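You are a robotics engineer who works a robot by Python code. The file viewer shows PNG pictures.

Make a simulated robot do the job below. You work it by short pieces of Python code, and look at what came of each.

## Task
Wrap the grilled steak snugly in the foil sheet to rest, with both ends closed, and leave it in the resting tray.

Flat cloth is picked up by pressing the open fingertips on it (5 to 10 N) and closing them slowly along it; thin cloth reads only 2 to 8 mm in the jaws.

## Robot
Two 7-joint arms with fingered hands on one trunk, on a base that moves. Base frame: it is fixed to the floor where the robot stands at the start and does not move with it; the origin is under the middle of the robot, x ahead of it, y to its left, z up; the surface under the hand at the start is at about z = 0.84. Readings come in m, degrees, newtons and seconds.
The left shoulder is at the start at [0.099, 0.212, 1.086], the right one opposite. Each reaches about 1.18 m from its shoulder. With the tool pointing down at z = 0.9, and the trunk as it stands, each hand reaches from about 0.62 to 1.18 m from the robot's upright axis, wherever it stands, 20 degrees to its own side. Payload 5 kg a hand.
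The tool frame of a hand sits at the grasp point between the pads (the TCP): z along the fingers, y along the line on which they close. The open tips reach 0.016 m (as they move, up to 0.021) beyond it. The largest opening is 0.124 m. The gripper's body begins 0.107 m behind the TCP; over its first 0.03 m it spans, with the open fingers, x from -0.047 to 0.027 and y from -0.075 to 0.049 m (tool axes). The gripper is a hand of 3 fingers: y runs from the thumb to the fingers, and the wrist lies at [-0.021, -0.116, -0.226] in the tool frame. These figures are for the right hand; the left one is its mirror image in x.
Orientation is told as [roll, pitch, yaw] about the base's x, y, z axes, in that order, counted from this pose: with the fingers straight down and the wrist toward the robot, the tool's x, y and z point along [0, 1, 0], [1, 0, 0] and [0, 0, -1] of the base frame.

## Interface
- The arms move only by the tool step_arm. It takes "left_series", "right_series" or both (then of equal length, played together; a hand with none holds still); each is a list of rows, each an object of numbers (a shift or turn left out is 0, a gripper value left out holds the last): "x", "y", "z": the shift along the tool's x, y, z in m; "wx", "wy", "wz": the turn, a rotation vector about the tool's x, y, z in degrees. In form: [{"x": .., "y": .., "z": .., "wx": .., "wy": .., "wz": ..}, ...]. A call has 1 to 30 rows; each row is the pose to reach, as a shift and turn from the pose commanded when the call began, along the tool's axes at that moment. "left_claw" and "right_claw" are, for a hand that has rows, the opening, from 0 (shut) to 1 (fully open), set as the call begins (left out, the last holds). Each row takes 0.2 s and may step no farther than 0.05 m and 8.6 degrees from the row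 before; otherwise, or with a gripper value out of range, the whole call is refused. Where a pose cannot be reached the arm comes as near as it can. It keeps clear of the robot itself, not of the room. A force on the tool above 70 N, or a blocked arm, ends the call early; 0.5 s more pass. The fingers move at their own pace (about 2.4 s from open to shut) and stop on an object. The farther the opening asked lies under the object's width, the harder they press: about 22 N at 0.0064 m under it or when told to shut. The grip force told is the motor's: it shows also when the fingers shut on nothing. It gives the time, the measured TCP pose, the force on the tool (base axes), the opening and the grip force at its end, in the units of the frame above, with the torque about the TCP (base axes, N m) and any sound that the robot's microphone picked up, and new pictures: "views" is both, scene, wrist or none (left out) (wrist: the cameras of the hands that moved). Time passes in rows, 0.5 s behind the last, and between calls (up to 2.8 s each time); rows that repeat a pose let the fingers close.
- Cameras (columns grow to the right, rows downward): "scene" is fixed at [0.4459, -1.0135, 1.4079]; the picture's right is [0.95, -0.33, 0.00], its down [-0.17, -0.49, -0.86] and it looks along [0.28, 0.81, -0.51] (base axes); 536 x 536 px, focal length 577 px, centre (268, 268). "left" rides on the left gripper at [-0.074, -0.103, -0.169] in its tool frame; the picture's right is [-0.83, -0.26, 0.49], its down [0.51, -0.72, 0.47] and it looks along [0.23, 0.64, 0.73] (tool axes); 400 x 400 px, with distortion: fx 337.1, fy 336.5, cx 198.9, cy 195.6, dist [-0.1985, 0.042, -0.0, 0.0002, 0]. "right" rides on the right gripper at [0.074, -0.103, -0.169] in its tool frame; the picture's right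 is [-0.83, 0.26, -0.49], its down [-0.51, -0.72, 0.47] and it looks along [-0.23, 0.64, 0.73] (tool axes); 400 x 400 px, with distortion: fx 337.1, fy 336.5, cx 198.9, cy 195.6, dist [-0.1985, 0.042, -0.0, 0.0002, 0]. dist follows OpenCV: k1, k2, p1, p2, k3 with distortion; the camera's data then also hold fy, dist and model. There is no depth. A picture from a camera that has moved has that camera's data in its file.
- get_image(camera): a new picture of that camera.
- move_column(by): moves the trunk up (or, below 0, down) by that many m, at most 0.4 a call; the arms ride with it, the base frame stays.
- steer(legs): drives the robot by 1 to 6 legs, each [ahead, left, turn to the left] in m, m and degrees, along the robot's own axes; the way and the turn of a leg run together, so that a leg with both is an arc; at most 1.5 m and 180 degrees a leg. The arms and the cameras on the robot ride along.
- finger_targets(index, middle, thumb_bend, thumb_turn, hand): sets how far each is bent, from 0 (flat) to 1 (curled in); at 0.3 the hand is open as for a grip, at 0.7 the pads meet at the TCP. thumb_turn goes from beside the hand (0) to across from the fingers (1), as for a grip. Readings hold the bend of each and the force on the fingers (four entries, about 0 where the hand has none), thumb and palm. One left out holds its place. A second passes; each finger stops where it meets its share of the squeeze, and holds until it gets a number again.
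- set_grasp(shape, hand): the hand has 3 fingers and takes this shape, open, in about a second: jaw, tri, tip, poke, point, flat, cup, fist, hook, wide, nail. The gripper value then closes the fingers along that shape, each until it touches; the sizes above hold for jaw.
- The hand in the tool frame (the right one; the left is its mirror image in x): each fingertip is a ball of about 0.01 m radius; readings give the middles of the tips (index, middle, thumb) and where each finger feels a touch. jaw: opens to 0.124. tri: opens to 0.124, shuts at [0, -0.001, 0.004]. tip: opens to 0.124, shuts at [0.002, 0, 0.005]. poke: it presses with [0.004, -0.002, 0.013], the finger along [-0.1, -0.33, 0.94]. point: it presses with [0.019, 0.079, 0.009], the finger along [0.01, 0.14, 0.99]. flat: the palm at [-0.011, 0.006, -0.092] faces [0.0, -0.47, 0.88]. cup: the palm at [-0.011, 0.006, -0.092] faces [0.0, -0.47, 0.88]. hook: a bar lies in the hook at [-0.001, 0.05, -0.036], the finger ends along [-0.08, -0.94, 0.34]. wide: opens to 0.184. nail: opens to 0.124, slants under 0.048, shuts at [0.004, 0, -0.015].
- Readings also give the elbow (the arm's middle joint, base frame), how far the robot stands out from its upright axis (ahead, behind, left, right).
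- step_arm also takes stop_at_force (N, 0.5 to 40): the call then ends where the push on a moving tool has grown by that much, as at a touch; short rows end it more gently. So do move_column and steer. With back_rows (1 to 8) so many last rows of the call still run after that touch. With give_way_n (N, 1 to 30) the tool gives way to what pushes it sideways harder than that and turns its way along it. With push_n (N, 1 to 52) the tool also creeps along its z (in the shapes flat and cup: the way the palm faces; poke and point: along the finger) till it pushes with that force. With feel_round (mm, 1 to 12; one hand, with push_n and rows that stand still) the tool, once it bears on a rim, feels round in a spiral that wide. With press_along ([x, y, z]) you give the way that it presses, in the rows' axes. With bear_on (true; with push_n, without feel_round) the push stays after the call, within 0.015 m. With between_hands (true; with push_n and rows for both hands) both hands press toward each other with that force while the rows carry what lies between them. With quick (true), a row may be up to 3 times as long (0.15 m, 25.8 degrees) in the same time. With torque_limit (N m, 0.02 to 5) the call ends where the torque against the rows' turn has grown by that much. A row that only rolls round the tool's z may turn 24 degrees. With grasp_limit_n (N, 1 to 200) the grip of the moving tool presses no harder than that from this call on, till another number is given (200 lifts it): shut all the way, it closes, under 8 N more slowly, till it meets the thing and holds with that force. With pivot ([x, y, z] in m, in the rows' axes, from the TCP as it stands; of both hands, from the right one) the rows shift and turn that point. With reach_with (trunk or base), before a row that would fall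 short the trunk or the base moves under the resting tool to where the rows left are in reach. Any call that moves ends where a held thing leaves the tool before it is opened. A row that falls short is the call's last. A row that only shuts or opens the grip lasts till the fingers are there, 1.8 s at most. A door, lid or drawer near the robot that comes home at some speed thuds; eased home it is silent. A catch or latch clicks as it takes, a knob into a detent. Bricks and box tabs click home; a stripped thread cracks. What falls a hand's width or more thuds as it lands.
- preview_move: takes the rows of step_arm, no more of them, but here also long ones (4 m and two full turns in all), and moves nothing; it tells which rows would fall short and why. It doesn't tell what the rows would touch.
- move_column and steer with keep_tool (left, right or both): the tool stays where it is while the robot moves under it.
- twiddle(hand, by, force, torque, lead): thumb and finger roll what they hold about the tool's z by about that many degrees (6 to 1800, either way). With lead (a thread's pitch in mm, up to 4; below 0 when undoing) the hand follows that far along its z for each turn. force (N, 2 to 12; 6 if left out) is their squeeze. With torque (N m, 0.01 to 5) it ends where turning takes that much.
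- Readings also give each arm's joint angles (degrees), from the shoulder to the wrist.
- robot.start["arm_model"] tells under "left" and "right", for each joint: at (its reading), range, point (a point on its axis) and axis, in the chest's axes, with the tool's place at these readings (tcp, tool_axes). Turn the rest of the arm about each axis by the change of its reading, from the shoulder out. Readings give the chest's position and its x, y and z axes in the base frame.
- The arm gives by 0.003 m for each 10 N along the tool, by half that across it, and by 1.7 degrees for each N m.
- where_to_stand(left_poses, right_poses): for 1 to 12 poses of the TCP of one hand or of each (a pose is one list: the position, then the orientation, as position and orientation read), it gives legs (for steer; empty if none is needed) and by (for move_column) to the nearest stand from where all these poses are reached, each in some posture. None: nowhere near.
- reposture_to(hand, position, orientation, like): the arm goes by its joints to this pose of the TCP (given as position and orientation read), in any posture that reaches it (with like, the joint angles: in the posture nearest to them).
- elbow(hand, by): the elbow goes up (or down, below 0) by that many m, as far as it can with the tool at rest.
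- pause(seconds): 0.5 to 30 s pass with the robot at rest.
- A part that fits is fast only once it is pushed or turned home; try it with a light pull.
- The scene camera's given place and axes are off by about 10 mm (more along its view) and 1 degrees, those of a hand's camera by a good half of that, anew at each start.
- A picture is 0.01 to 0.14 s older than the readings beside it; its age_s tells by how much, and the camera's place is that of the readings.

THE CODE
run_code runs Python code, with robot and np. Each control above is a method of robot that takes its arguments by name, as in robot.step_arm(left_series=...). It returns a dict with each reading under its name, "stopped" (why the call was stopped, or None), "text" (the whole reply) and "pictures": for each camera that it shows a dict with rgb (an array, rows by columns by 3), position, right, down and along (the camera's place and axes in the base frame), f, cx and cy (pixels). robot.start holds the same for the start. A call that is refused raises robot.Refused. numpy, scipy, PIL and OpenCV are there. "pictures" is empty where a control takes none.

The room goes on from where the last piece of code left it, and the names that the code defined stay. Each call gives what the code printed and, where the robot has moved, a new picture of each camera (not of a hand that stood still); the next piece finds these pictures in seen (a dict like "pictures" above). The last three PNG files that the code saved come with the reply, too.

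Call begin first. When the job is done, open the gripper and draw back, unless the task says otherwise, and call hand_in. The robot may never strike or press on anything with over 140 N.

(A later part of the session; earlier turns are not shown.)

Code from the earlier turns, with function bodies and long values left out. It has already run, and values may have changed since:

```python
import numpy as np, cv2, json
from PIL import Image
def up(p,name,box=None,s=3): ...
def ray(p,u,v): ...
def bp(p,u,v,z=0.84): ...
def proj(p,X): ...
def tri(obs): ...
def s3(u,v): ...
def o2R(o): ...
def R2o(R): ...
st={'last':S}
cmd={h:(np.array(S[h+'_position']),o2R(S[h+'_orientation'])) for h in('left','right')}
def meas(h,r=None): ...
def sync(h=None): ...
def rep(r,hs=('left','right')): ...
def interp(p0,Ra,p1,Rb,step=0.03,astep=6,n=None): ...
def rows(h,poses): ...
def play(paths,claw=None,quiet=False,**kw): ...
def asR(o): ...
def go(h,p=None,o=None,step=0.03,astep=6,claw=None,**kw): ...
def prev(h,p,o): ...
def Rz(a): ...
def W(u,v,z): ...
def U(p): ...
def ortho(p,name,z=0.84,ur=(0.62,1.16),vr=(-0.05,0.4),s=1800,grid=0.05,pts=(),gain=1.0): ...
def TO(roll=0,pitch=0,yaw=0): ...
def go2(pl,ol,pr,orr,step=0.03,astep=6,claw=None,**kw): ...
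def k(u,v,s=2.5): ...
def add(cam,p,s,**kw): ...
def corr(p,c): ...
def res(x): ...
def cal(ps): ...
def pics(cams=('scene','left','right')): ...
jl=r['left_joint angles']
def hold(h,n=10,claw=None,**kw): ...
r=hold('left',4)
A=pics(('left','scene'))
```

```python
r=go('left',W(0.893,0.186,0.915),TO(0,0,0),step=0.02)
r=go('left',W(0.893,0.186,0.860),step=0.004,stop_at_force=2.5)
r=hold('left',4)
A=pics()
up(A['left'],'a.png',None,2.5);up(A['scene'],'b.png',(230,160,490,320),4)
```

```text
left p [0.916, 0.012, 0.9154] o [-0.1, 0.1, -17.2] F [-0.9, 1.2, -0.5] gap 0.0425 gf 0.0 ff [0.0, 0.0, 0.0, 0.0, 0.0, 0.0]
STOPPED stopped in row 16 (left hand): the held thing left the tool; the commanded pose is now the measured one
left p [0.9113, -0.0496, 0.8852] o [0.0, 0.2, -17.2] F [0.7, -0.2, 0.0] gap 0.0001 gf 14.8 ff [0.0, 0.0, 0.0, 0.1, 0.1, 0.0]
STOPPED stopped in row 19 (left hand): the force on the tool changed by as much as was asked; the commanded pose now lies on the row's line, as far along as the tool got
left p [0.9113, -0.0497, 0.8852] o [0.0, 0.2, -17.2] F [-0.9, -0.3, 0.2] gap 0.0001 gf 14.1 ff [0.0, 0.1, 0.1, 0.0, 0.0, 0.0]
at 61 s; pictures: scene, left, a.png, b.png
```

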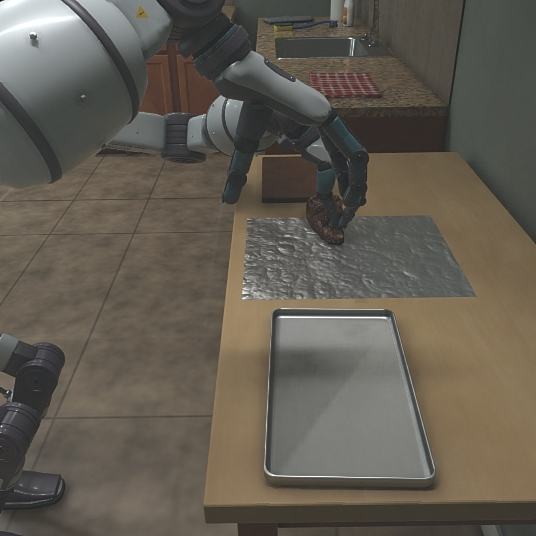

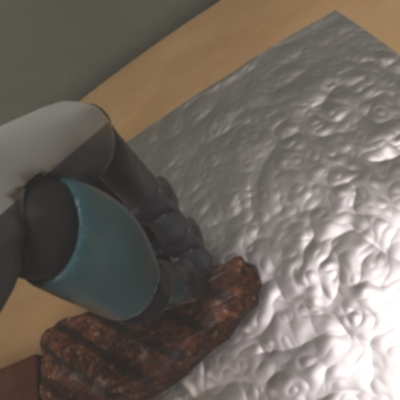

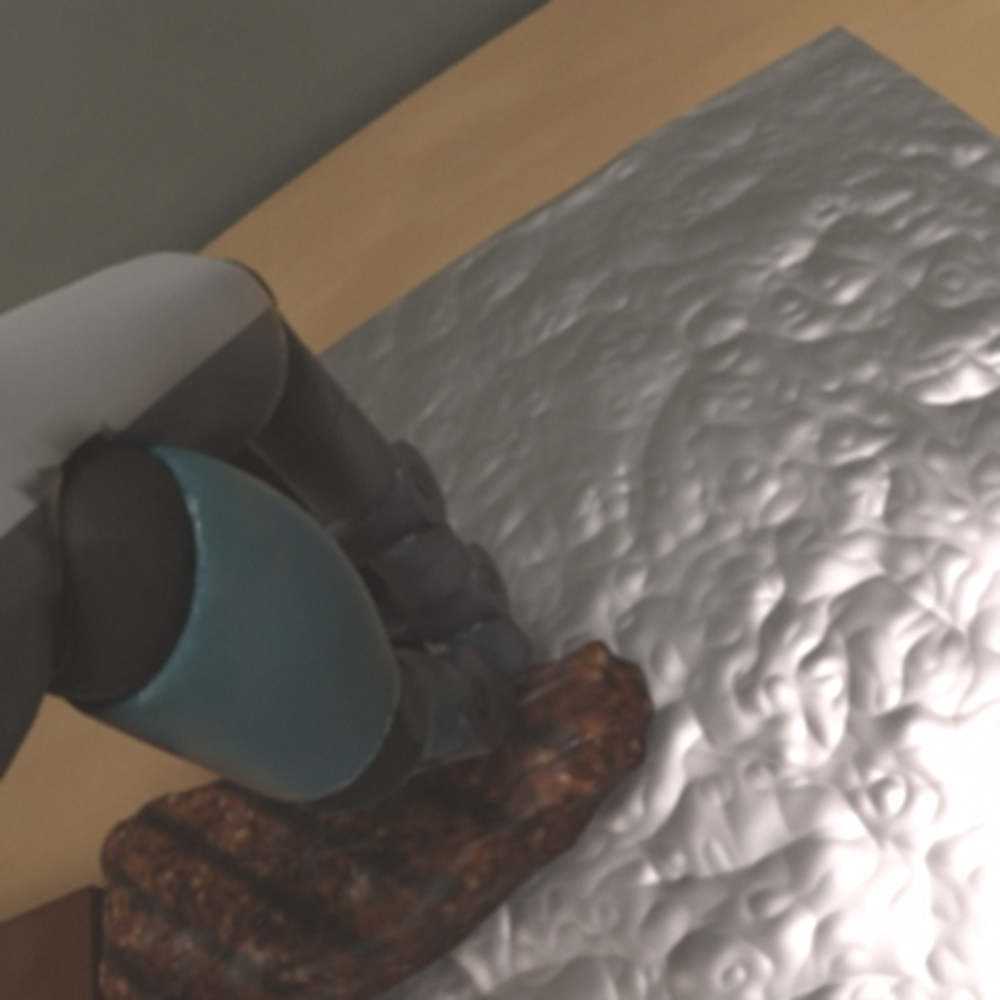

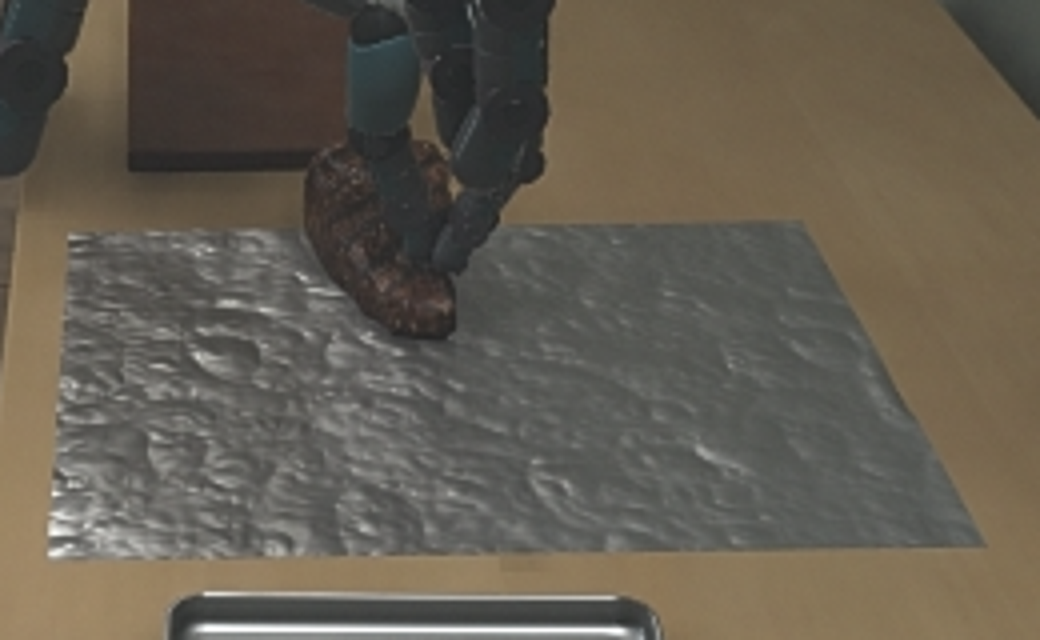

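```python
class Halt(Exception): pass
def must(r):
    if r['stopped']: raise Halt(r['stopped'])
    return r
r=must(go('left',cmd['left'][0]+[0,0,0.05],step=0.01))
r=must(go('left',W(0.82,0.37,1.0),TO(0,0,0),claw=1,grasp_limit_n=200))
r=hold('left',8,quiet=True)
A=pics()
up(A['left'],'a.png',None,2.5)
ortho(A['left'],'b.png',0.865,(0.78,0.98),(0.15,0.43),s=3500,grid=0.02,gain=1.3)
```

```text
left p [0.911, -0.0499, 0.9354] o [0.0, 0.2, -17.2] F [0.8, 0.1, -0.5] gap 0.0001 gf 14.1 ff [0.0, 0.1, 0.0, 0.1, 0.0, 0.1]
left p [0.8943, 0.0973, 1.0003] o [0.0, -0.2, -17.7] F [-0.1, -0.3, -0.6] gap 0.1151 gf 0.0 ff [0.0, 0.0, 0.0, 0.0, 0.0, 0.0]
at 66 s; pictures: scene, left, a.png, b.png
```

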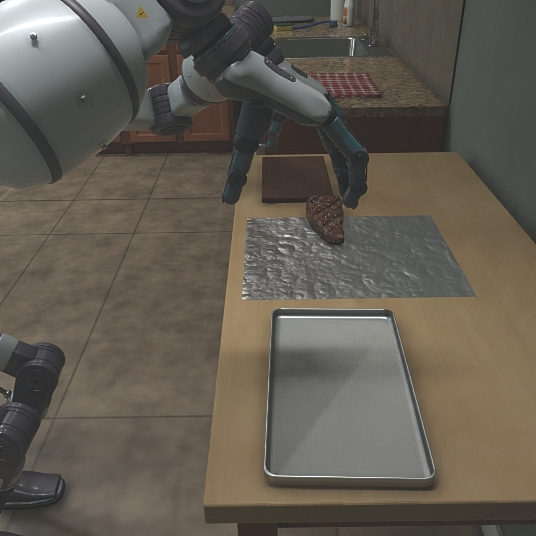

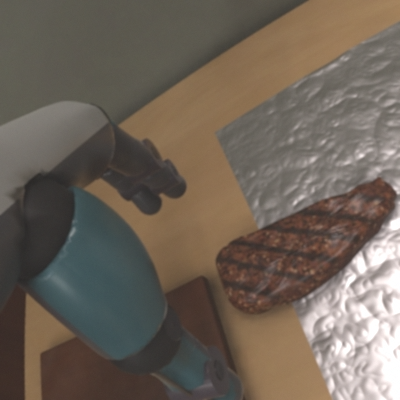

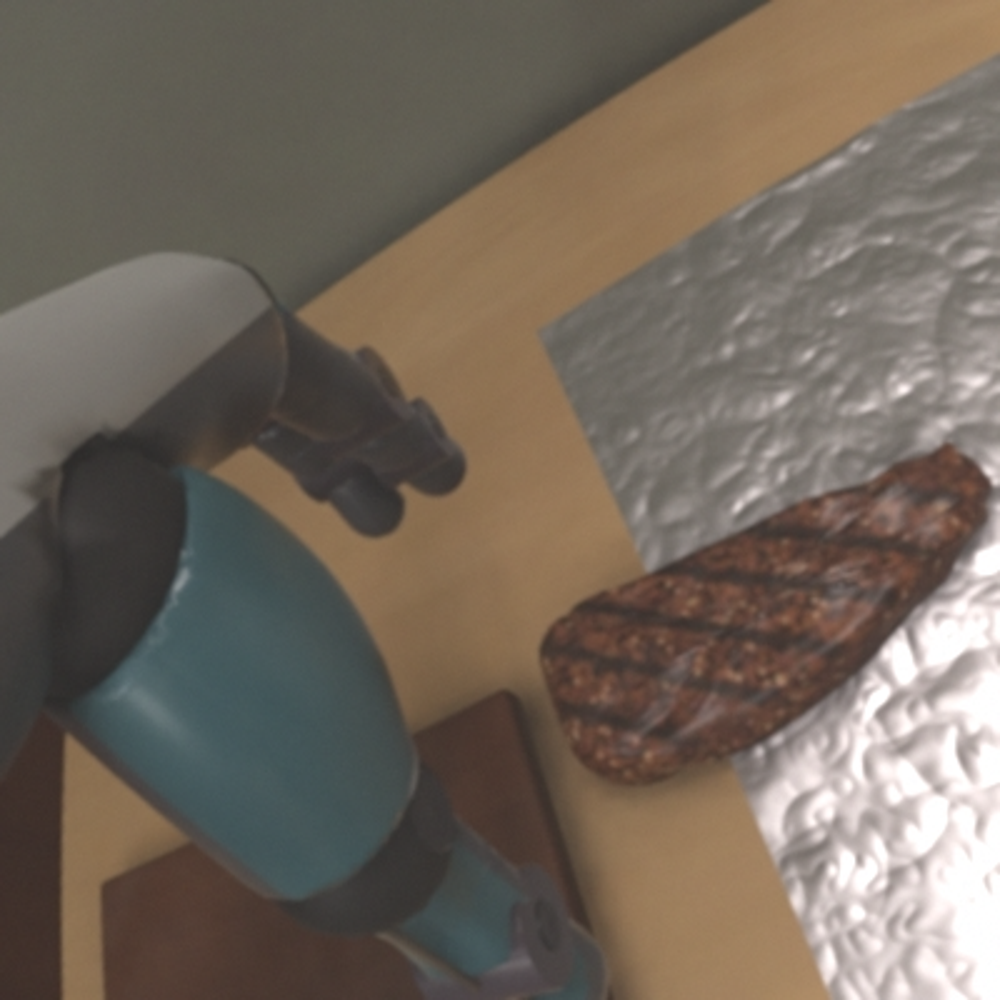

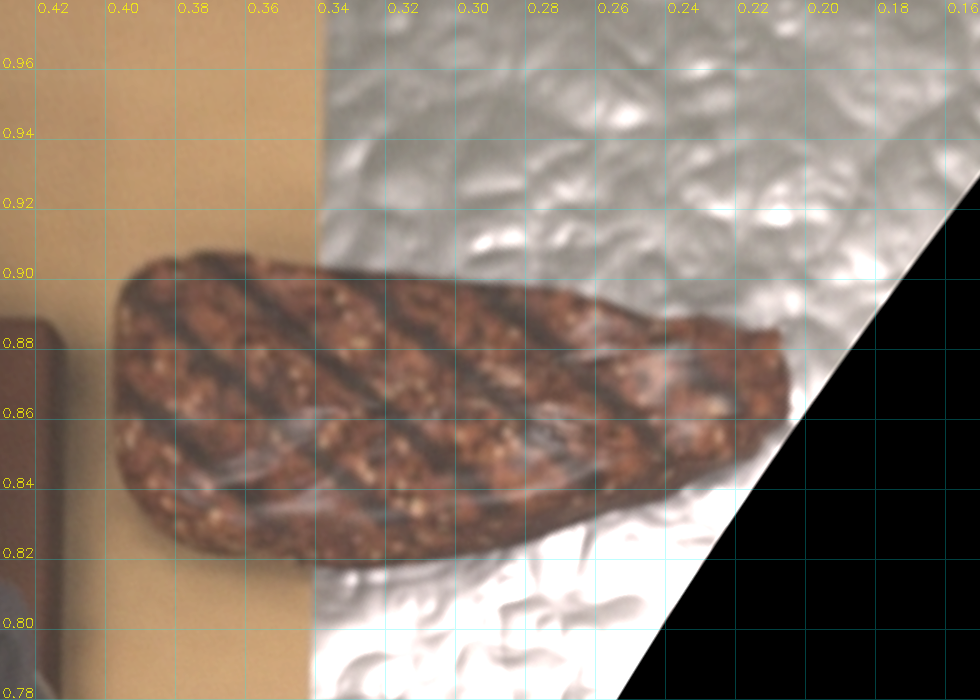

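```python
r=must(go('left',W(0.860,0.327,0.92),TO(0,0,0),claw=0.88))
r=must(go('left',W(0.860,0.327,0.8615),step=0.006,stop_at_force=4))
r=must(hold('left',10,claw=0.0,grasp_limit_n=22))
print(r['left_fingertips'])
r=must(go('left',cmd['left'][0]+[0,0,0.015],step=0.003))
r=hold('left',4)
A=pics()
up(A['left'],'a.png',None,2.5);up(A['scene'],'b.png',(230,160,490,320),4)
```

```text
left p [0.9199, 0.0452, 0.9199] o [0.0, 0.0, -17.7] F [-0.4, 0.3, -0.4] gap 0.1107 gf 0.0 ff [0.1, 0.0, 0.0, 0.0, 0.0, 0.0]
left p [0.9188, 0.0444, 0.8614] o [-0.1, -0.1, -17.7] F [-0.6, 0.4, 0.1] gap 0.1107 gf 0.1 ff [0.0, 0.1, 0.0, 0.0, 0.1, 0.1]
left p [0.9185, 0.0439, 0.8615] o [0.0, -0.2, -17.7] F [0.5, -0.3, 1.3] gap 0.0742 gf 22.2 ff [13.7, 6.8, 0.1, 0.1, 20.4, 0.0]
[[-0.0088, 0.0511, 0.005], [0.0147, 0.0532, 0.0051], [0.0005, -0.043, 0.0032]]
left p [0.9197, 0.0453, 0.8765] o [0.1, -0.1, -17.7] F [-0.2, 0.9, -3.6] gap 0.0735 gf 22.1 ff [11.9, 7.2, 0.0, 0.0, 20.0, 0.0]
left p [0.9192, 0.0455, 0.8769] o [0.1, -0.1, -17.7] F [-0.9, 0.1, -3.3] gap 0.0735 gf 21.4 ff [11.8, 7.1, 0.0, 0.1, 20.1, 0.0]
at 79 s; pictures: scene, left, a.png, b.png
```

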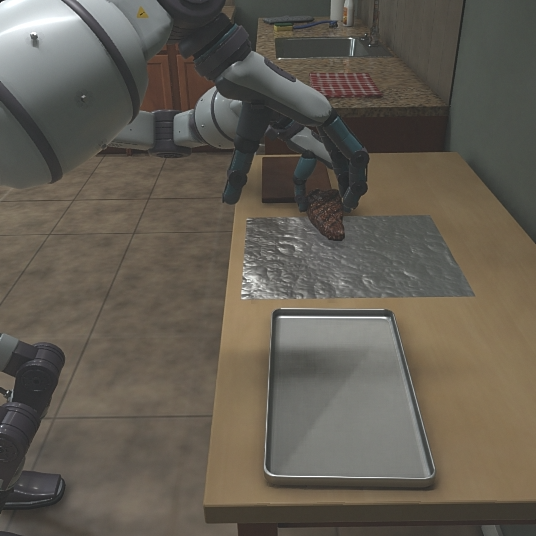

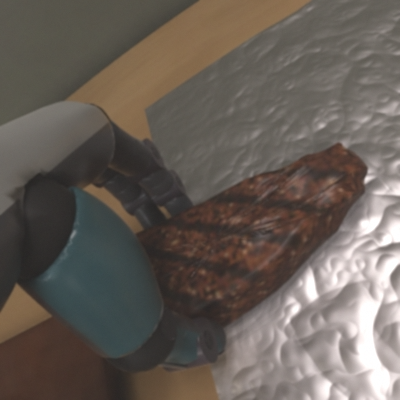

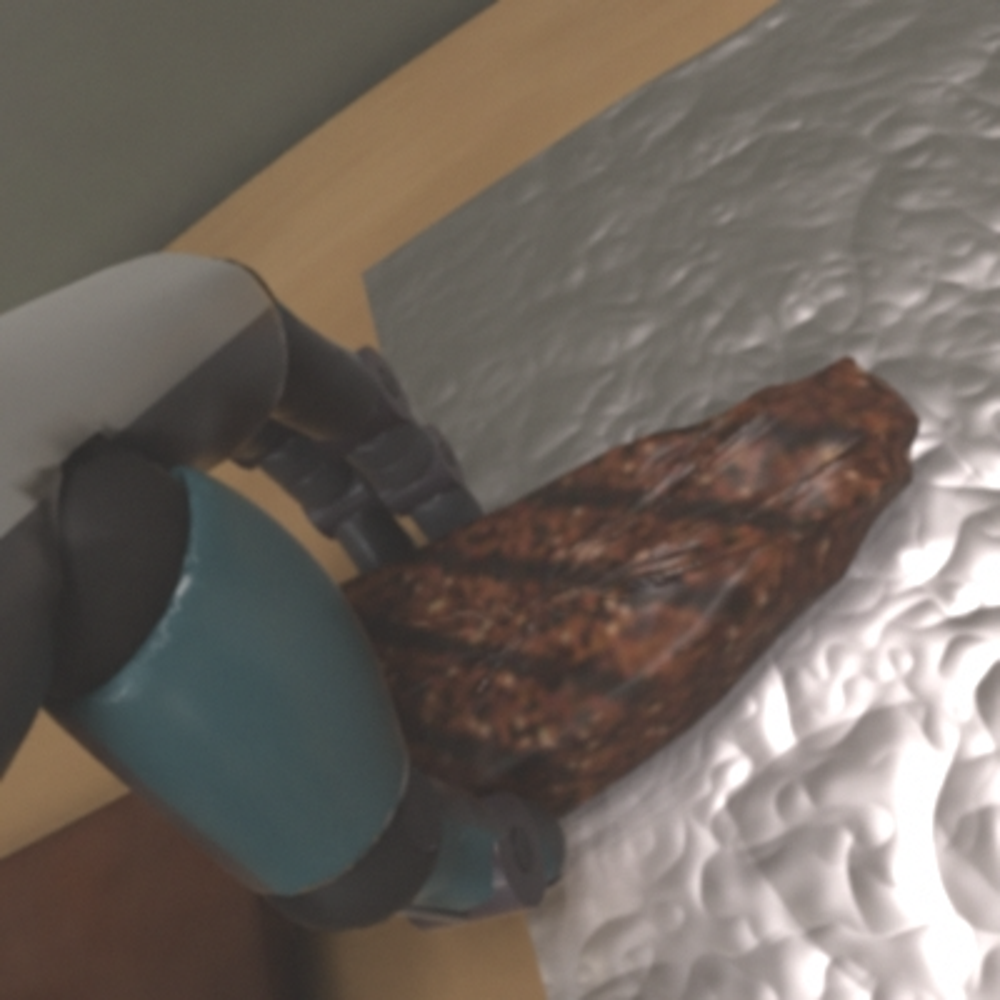

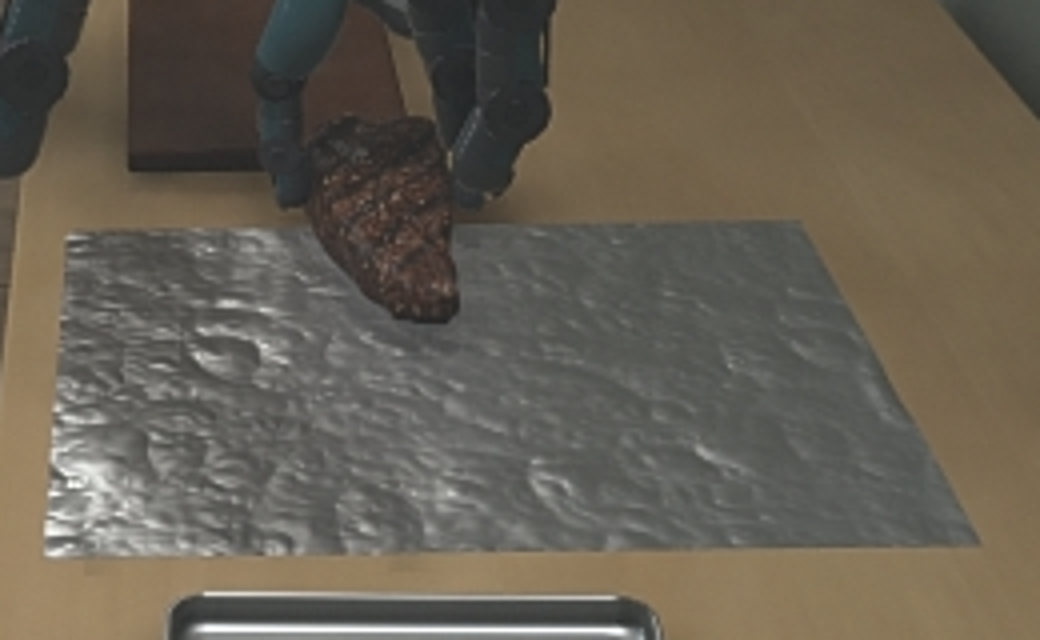

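```python
r=must(go('left',W(0.886,0.199,0.8765),TO(0,0,-1),step=0.008))
r=go('left',W(0.886,0.199,0.8605),step=0.002,stop_at_force=4)
r=hold('left',4)
if r['left_wrist_force'][2]>-1.5:
    r=hold('left',6,claw=0.85,grasp_limit_n=200)
    r=must(go('left',cmd['left'][0]+[0,0,0.07],step=0.012))
    r=must(go('left',W(0.80,0.29,1.02),TO(0,0,0)))
A=pics()
ortho(A['left'],'b.png',0.843,(0.66,1.14),(-0.02,0.38),s=2000,grid=0.02,gain=1.1);up(A['scene'],'c.png',(230,160,490,320),4)
```

```text
left p [0.9037, -0.0841, 0.8761] o [-0.2, -0.1, -19.0] F [0.0, 0.8, -3.6] gap 0.0734 gf 21.8 ff [11.7, 7.2, 0.1, 0.0, 19.9, 0.0]
left p [0.9042, -0.0854, 0.8614] o [-0.3, -0.4, -19.1] F [-0.3, 0.9, 0.0] gap 0.0734 gf 21.8 ff [13.2, 7.0, 0.0, 0.0, 20.7, 0.1]
left p [0.9041, -0.0853, 0.8611] o [-0.3, -0.3, -19.1] F [0.2, -0.1, 2.5] gap 0.0734 gf 22.3 ff [13.6, 7.1, 0.0, 0.1, 20.6, 0.0]
left p [0.9041, -0.0853, 0.8611] o [-0.3, -0.3, -19.1] F [-0.6, 0.7, -0.2] gap 0.1053 gf 0.0 ff [0.0, 0.1, 0.1, 0.1, 0.0, 0.0]
left p [0.9032, -0.0843, 0.9318] o [0.1, -0.4, -19.1] F [0.4, -0.5, -0.5] gap 0.1053 gf 0.1 ff [0.0, 0.1, 0.0, 0.0, 0.0, 0.0]
left p [0.8516, 0.0287, 1.0211] o [0.1, -0.2, -18.1] F [0.7, -0.1, -0.9] gap 0.1053 gf 0.0 ff [0.0, 0.1, 0.0, 0.0, 0.0, 0.1]
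at 92 s; pictures: scene, left, b.png, c.png
```

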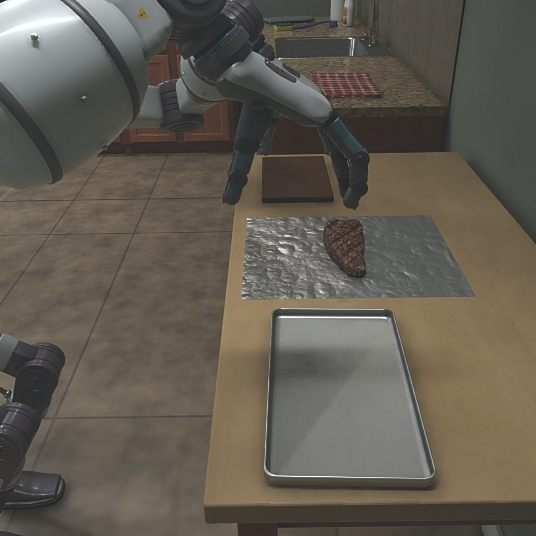

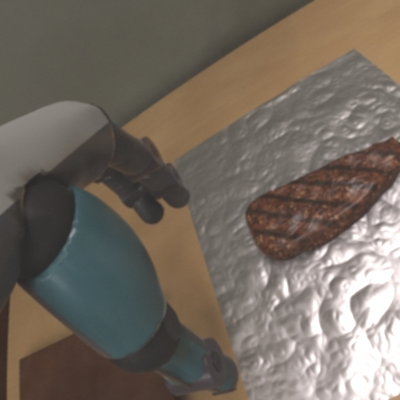

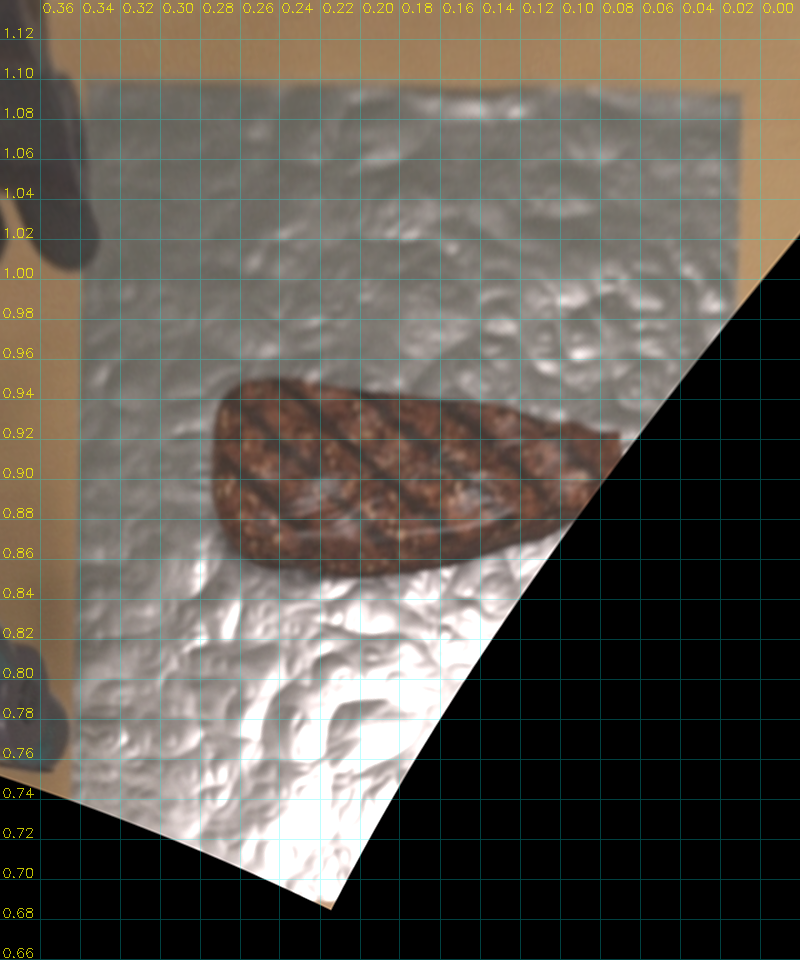

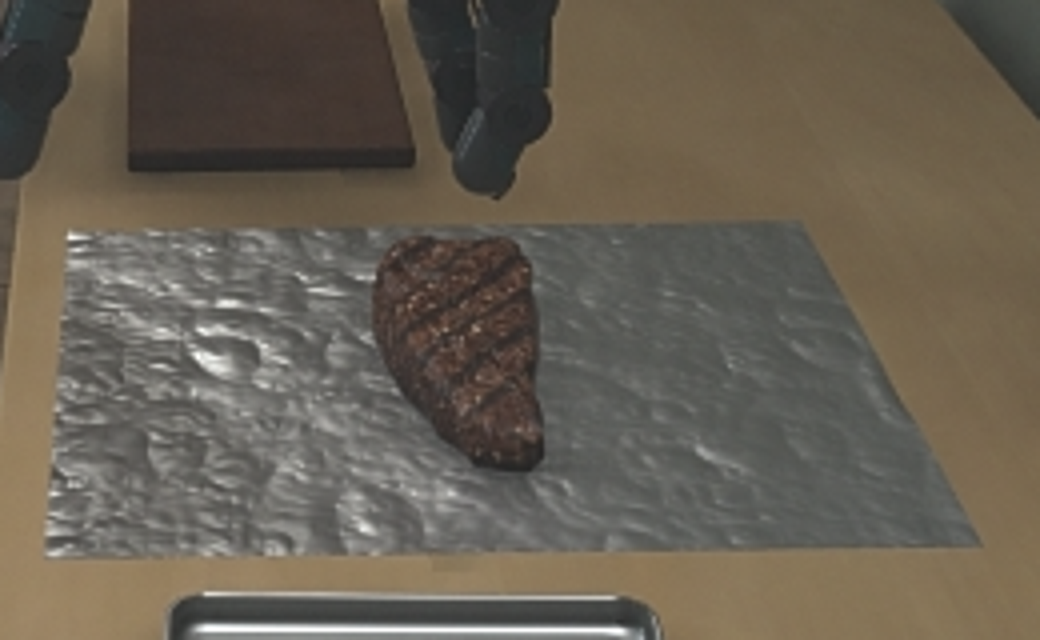

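```python
def tips(h,r=None):
    r=r or st['last'];p,Rm=meas(h,r)
    return np.array([U(p+Rm@np.array(t)) for t in r[h+'_fingertips']])
r=must(go2(W(1.062,0.262,0.885),TO(0,0,0),W(0.86,0.02,0.97),TO(0,0,35),claw={'left':0.30}))
r=hold('left',3)
print(tips('left'),r['left_elbow'],r['right_elbow'],r['left_joint angles'],r['right_joint angles'])
A=pics()
def show(A,name='a.png',box=(230,140,500,320)):
    ims=[]
    s=Image.fromarray(A['scene']['rgb']).crop(box);f=1400/s.width;s=s.resize((1400,int(s.height*f)),Image.BICUBIC)
    s=Image.fromarray(np.clip(np.asarray(s)*1.25,0,255).astype(np.uint8));s.save(name)
    hs=[np.asarray(Image.fromarray(A[h]['rgb']).resize((800,800),Image.BICUBIC)) for h in('left','right') if h in A]
    if hs: Image.fromarray(np.hstack(hs)).save('h_'+name)
show(A)
```

```text
left p [1.0897, -0.0787, 0.8834] o [0.1, 0.1, -18.1] F [-0.2, -0.6, -0.2] gap 0.0357 gf 0.0 ff [0.0, 0.1, 0.0, 0.0, 0.1, 0.0]
right p [0.8265, -0.2452, 0.9698] o [0.0, 0.2, 17.0] F [-0.1, 0.5, 0.7] gap 0.1206 gf 0.0 ff [0.1, 0.0, 0.0, 0.0, 0.0, 0.1]
left p [1.0898, -0.0788, 0.8832] o [0.0, -0.1, -18.1] F [1.0, -0.1, -0.7] gap 0.0357 gf 0.0 ff [0.1, 0.1, 0.0, 0.1, 0.0, 0.1]
[[1.0889 0.2534 0.8779]
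 [1.0876 0.2768 0.8783]
 [1.031  0.2622 0.8797]] [0.7027, 0.3038, 0.9989] [0.3264, -0.4816, 1.121] [113.0, 15.8, -58.4, 59.1, 42.6, -75.8, 35.1] [130.7, 49.3, -83.6, 95.9, 85.9, -63.3, 13.6]
at 95 s; pictures: scene, right, left, a.png, h_a.png
```

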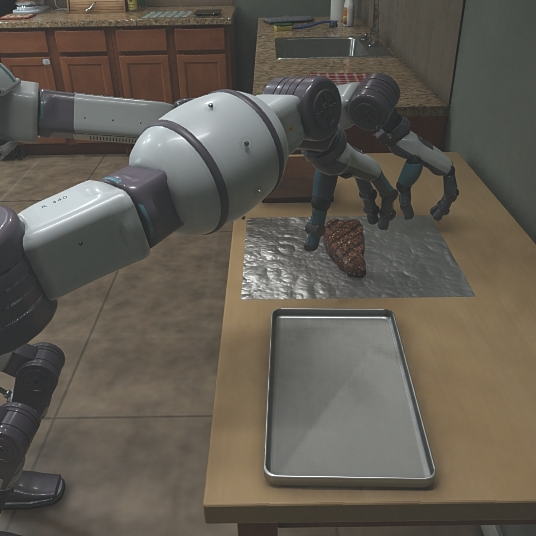

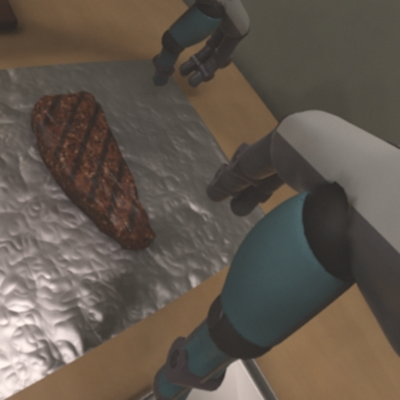

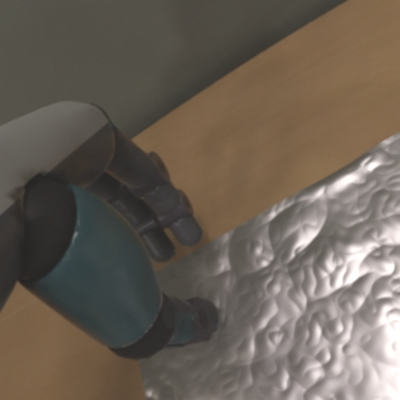

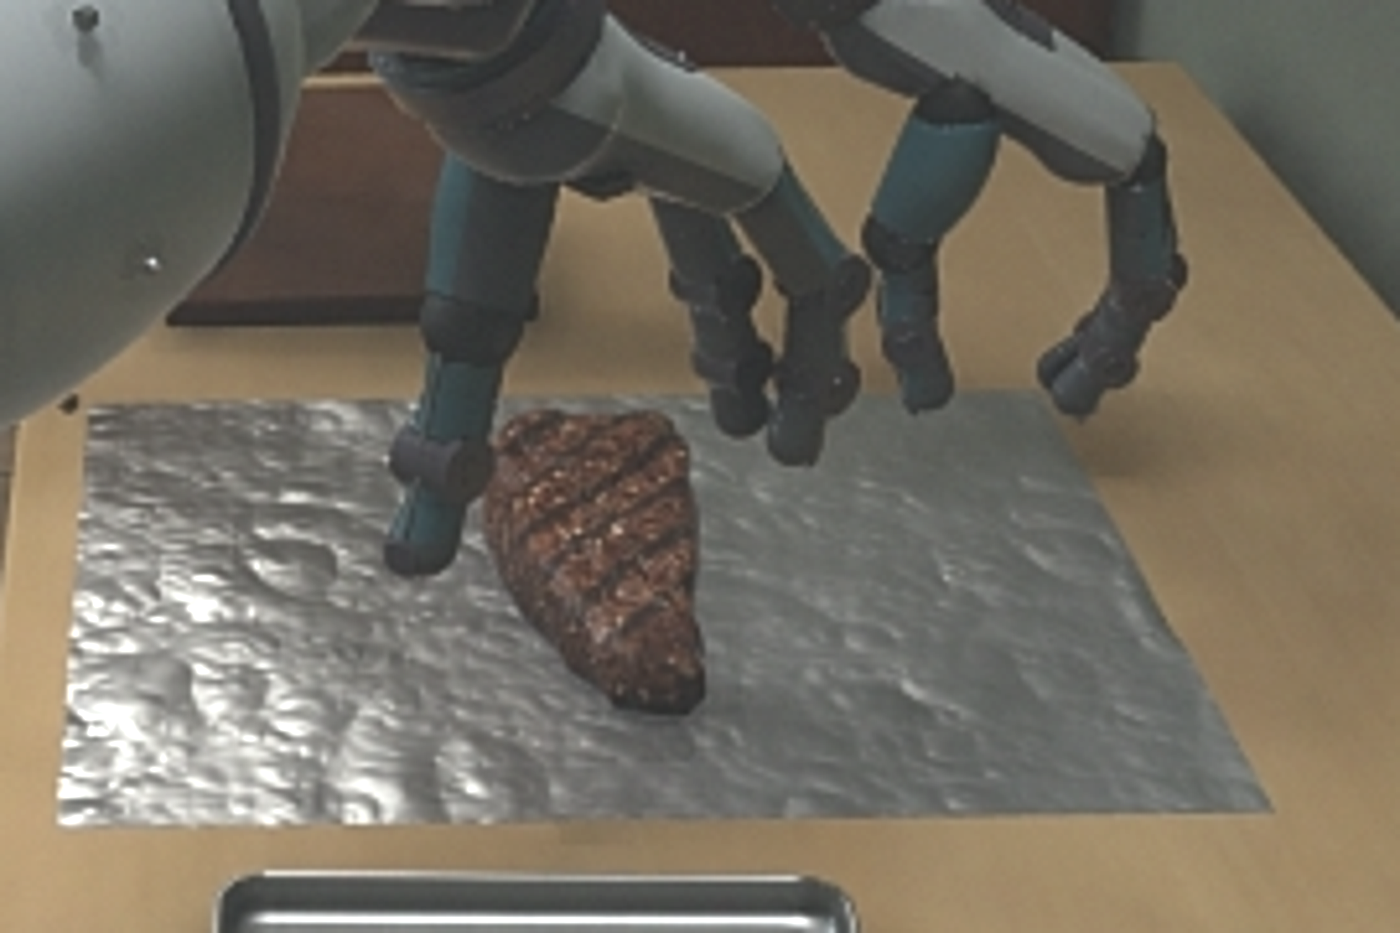

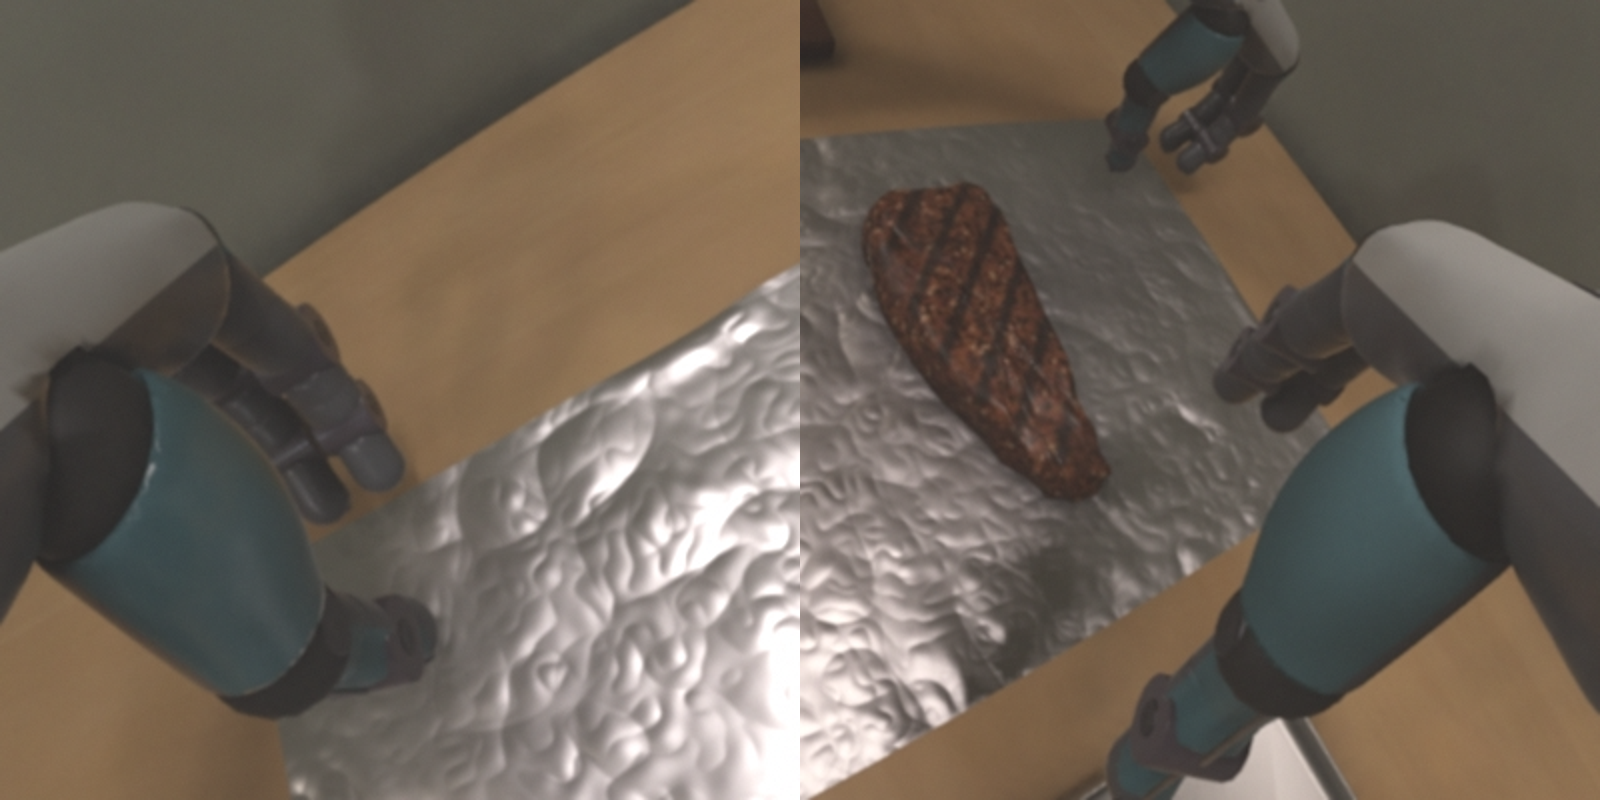

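```python
r=must(go('left',W(1.065,0.262,0.866),TO(0,-1.6,0)))
r=go('left',W(1.065,0.262,0.850),step=0.002,stop_at_force=2.5)
print(tips('left'))
r=hold('left',5,push_n=6)
print(tips('left'))
r=hold('left',14,claw=0,push_n=6,grasp_limit_n=7)
print(tips('left'))
A=pics();show(A)
```

```text
left p [1.0935, -0.0798, 0.8654] o [0.1, -1.7, -18.0] F [0.3, -1.3, 0.5] gap 0.0357 gf 0.1 ff [0.1, 0.1, 0.1, 0.0, 0.1, 0.0]
left p [1.0934, -0.0797, 0.8568] o [0.1, -1.7, -18.0] F [-0.6, 0.5, -0.1] gap 0.0356 gf 0.0 ff [0.0, 0.0, 0.1, 0.1, 0.3, 0.0]
STOPPED stopped in row 8 (left hand): the force on the tool changed by as much as was asked; the commanded pose now lies on the row's line, as far along as the tool got
[[1.0928 0.2537 0.8523]
 [1.0914 0.2771 0.8527]
 [1.0348 0.2624 0.8525]]
left p [1.0937, -0.0797, 0.8563] o [0.0, -1.4, -18.3] F [-0.8, 1.5, 5.4] gap 0.0376 gf 0.0 ff [0.0, 0.1, 0.0, 0.0, 5.3, 0.1]
[[1.093  0.2536 0.8517]
 [1.0918 0.277  0.8521]
 [1.0355 0.262  0.8534]]
left p [1.0932, -0.0801, 0.858] o [0.0, -1.6, -18.1] F [-0.3, -1.2, 4.7] gap 0.0001 gf 7.3 ff [0.1, 0.0, 0.0, 0.0, 8.4, 0.1]
[[1.0676 0.2531 0.8526]
 [1.0711 0.2774 0.8532]
 [1.0547 0.263  0.854 ]]
at 104 s; pictures: scene, left, a.png, h_a.png
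```

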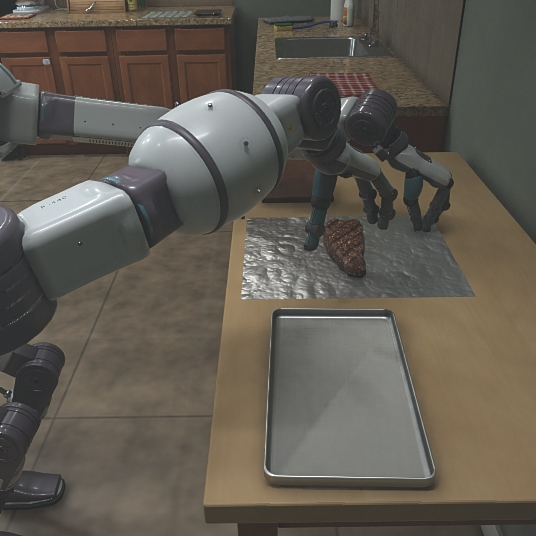

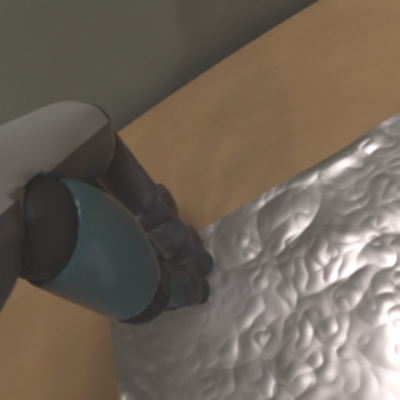

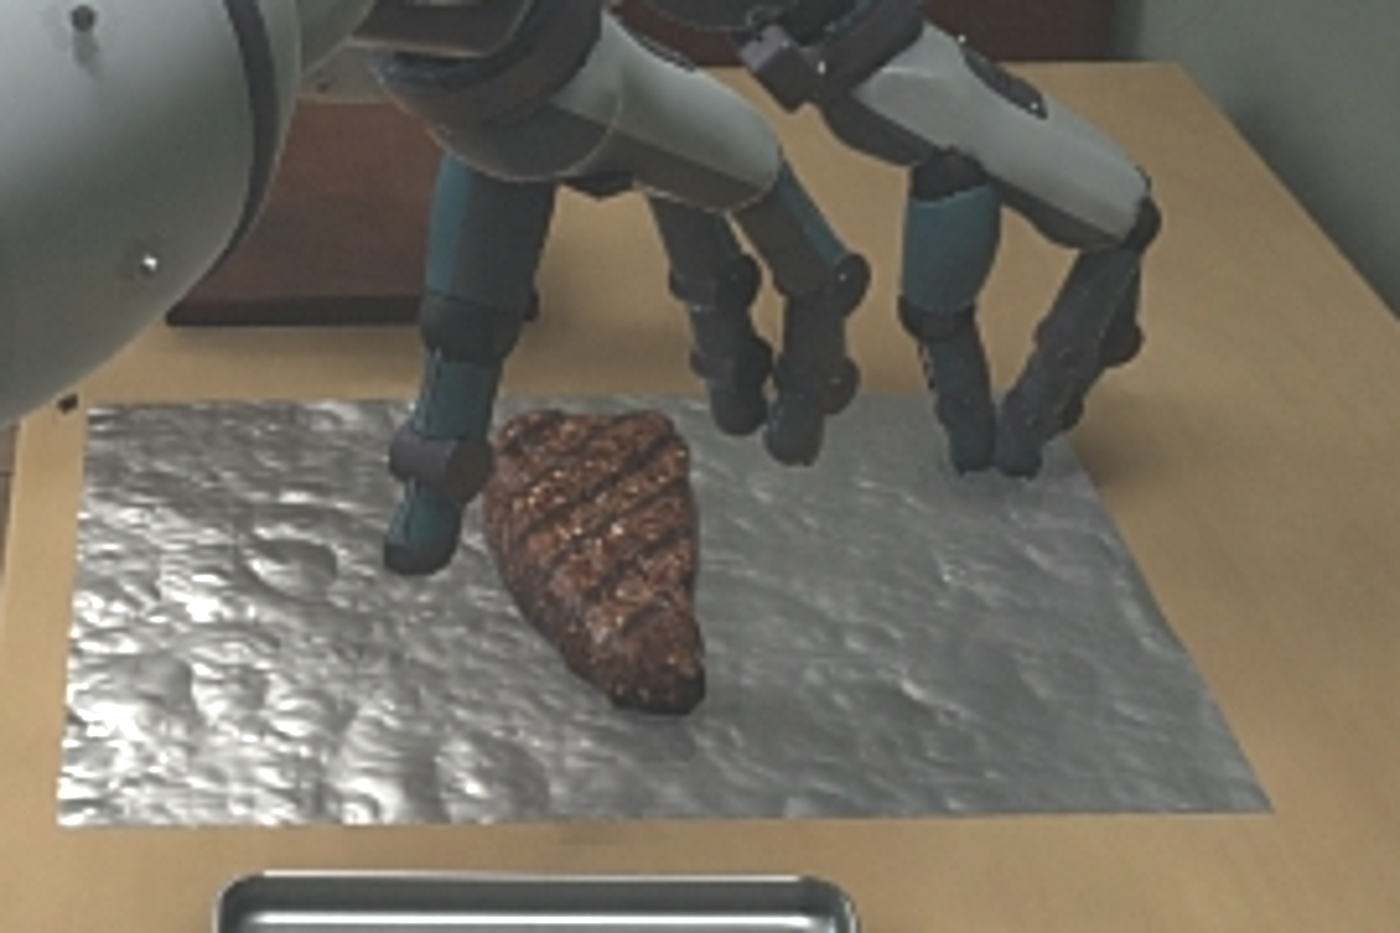

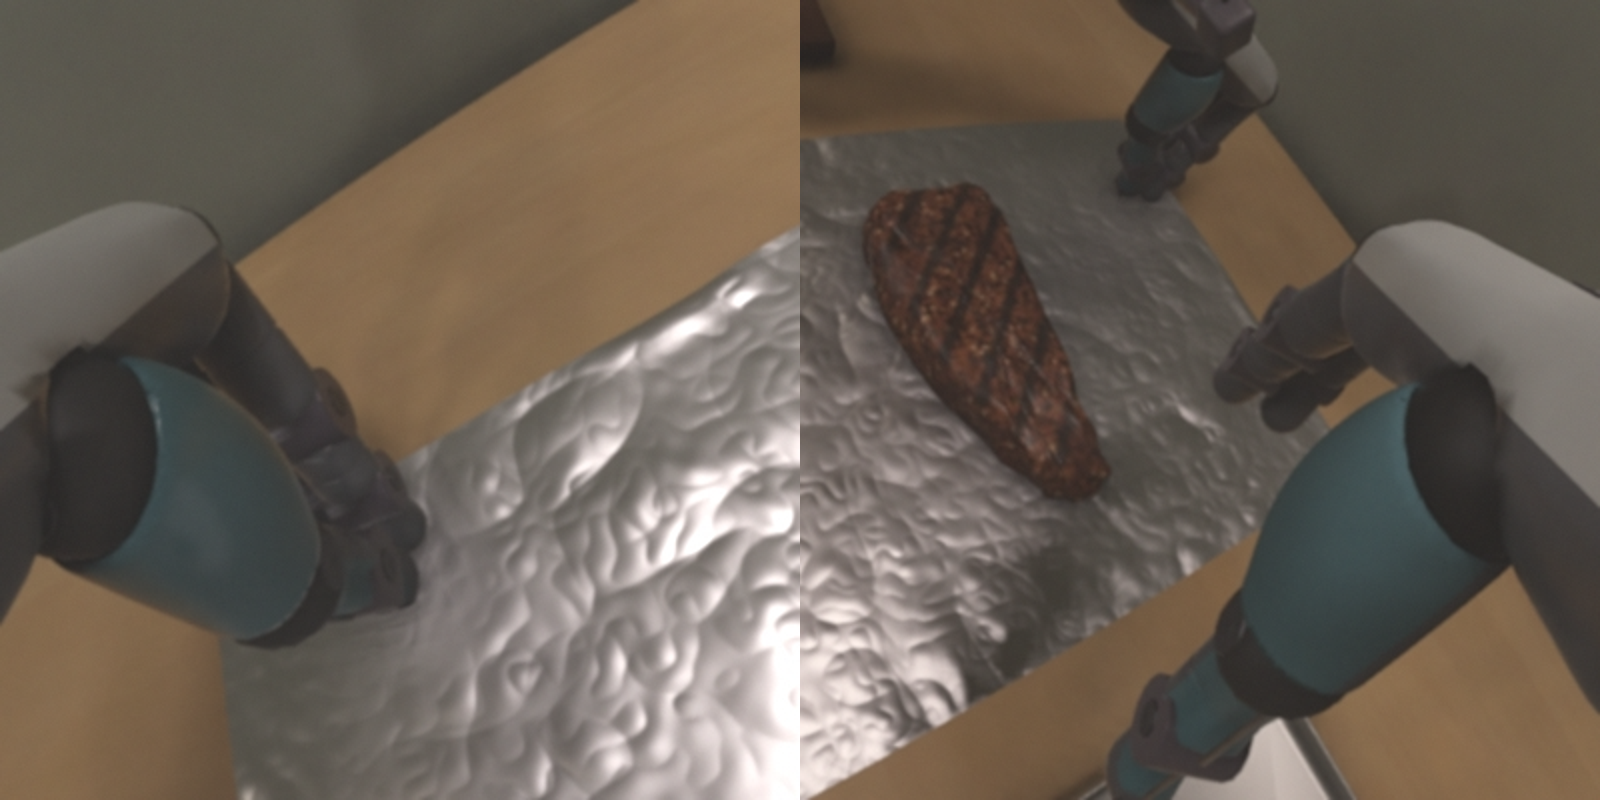

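```python
r=must(go('left',W(1.063,0.262,0.868),TO(0,0.5,0),step=0.004))
r=hold('left',5,claw=0.32,grasp_limit_n=200)
r=go('left',W(1.063,0.262,0.850),step=0.002,stop_at_force=2.5)
r=hold('left',6,push_n=8)
print(tips('left'));print(r['text'])
A=pics();show(A,box=(380,190,470,250))
```

```text
left p [1.0917, -0.08, 0.8636] o [0.0, 0.2, -18.1] F [0.0, -0.6, 0.7] gap 0.0001 gf 7.4 ff [0.1, 0.0, 0.0, 0.0, 0.1, 0.0]
left p [1.0918, -0.0798, 0.8636] o [0.0, 0.2, -18.1] F [0.7, 0.0, -0.2] gap 0.0391 gf 0.1 ff [0.1, 0.0, 0.1, 0.0, 0.0, 0.0]
left p [1.0924, -0.0803, 0.8558] o [0.0, 0.1, -18.1] F [0.8, 0.3, 0.6] gap 0.0393 gf 0.0 ff [0.6, 0.0, 0.0, 0.0, 0.0, 0.1]
STOPPED stopped in row 7 (left hand): the force on the tool changed by as much as was asked; the commanded pose now lies on the row's line, as far along as the tool got
left p [1.0922, -0.0794, 0.8563] o [-0.1, 0.1, -18.2] F [0.7, 0.9, 7.8] gap 0.0412 gf 0.0 ff [0.7, 0.0, 0.0, 0.0, 6.8, 0.1]
[[1.093  0.2537 0.8524]
 [1.0923 0.2779 0.8505]
 [1.0333 0.262  0.8536]]
time: 112.0
left_position: [1.0922, -0.0794, 0.8563]
left_orientation: [-0.1, 0.1, -18.2]
left_wrist_force: [0.7, 0.9, 7.8]
left_mean force: [0.76, 0.55, 6.72]
left_torque: [0.04, 0.23, -0.01]
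left_finger_gap: 0.0412
left_finger_force: 0.0
left_shape: jaw
left_bend: [0.57, 0.58, 0.57, 1.0]
left_finger forces: [0.7, 0.0, 0.0, 0.0, 6.8, 0.1]
left_fingertips: [[-0.0082, 0.0298, 0.0039], [0.016, 0.029, 0.0057], [-0.0001, -0.03, 0.0028]]
left_touch: [[-0.0126, 0.0306, 0.0159], -, [-0.005, -0.0348, 0.015]]
left_joint angles: [111.7, 15.7, -59.1, 58.1, 42.4, -73.6, 35.2]
left_elbow: [0.7034, 0.3032, 0.9847]
right_position: [0.8251, -0.2468, 0.9688]
right_orientation: [0.2, -0.1, 17.0]
right_wrist_force: [0.3, 0.7, -0.3]
right_mean force: [-0.02, -0.01, -0.09]
right_torque: [0.04, -0.01, 0.02]
right_finger_gap: 0.1206
right_finger_force: 0.2
right_shape: jaw
right_bend: [0.31, 0.3, 0.3, 0.97]
right_finger forces: [0.0, 0.1, 0.0, 0.0, 0.0, 0.0]
right_fingertips: [[0.0082, 0.0709, 0.0037], [-0.0149, 0.0728, 0.0055], [-0.0002, -0.0723, 0.0023]]
right_joint angles: [130.8, 49.3, -83.6, 95.9, 85.9, -63.4, 13.6]
right_elbow: [0.3237, -0.4825, 1.1197]
left joints allow a turn about the tool's z of: [60.0, -70.0]
trunk travel left (down, up): [-0.275, 0.288]
robot x, y, heading: [0.0767, 0.1751, -17.8]
stands out: [1.12, 0.298, 0.409, 0.636]
chest position: [0.1558, 0.1518, 1.0981]
chest axes: [[0.7694, -0.2469, -0.5892], [0.3056, 0.9522, 0.0], [0.561, -0.18, 0.808]]
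at 112 s; pictures: scene, left, a.png, h_a.png
```

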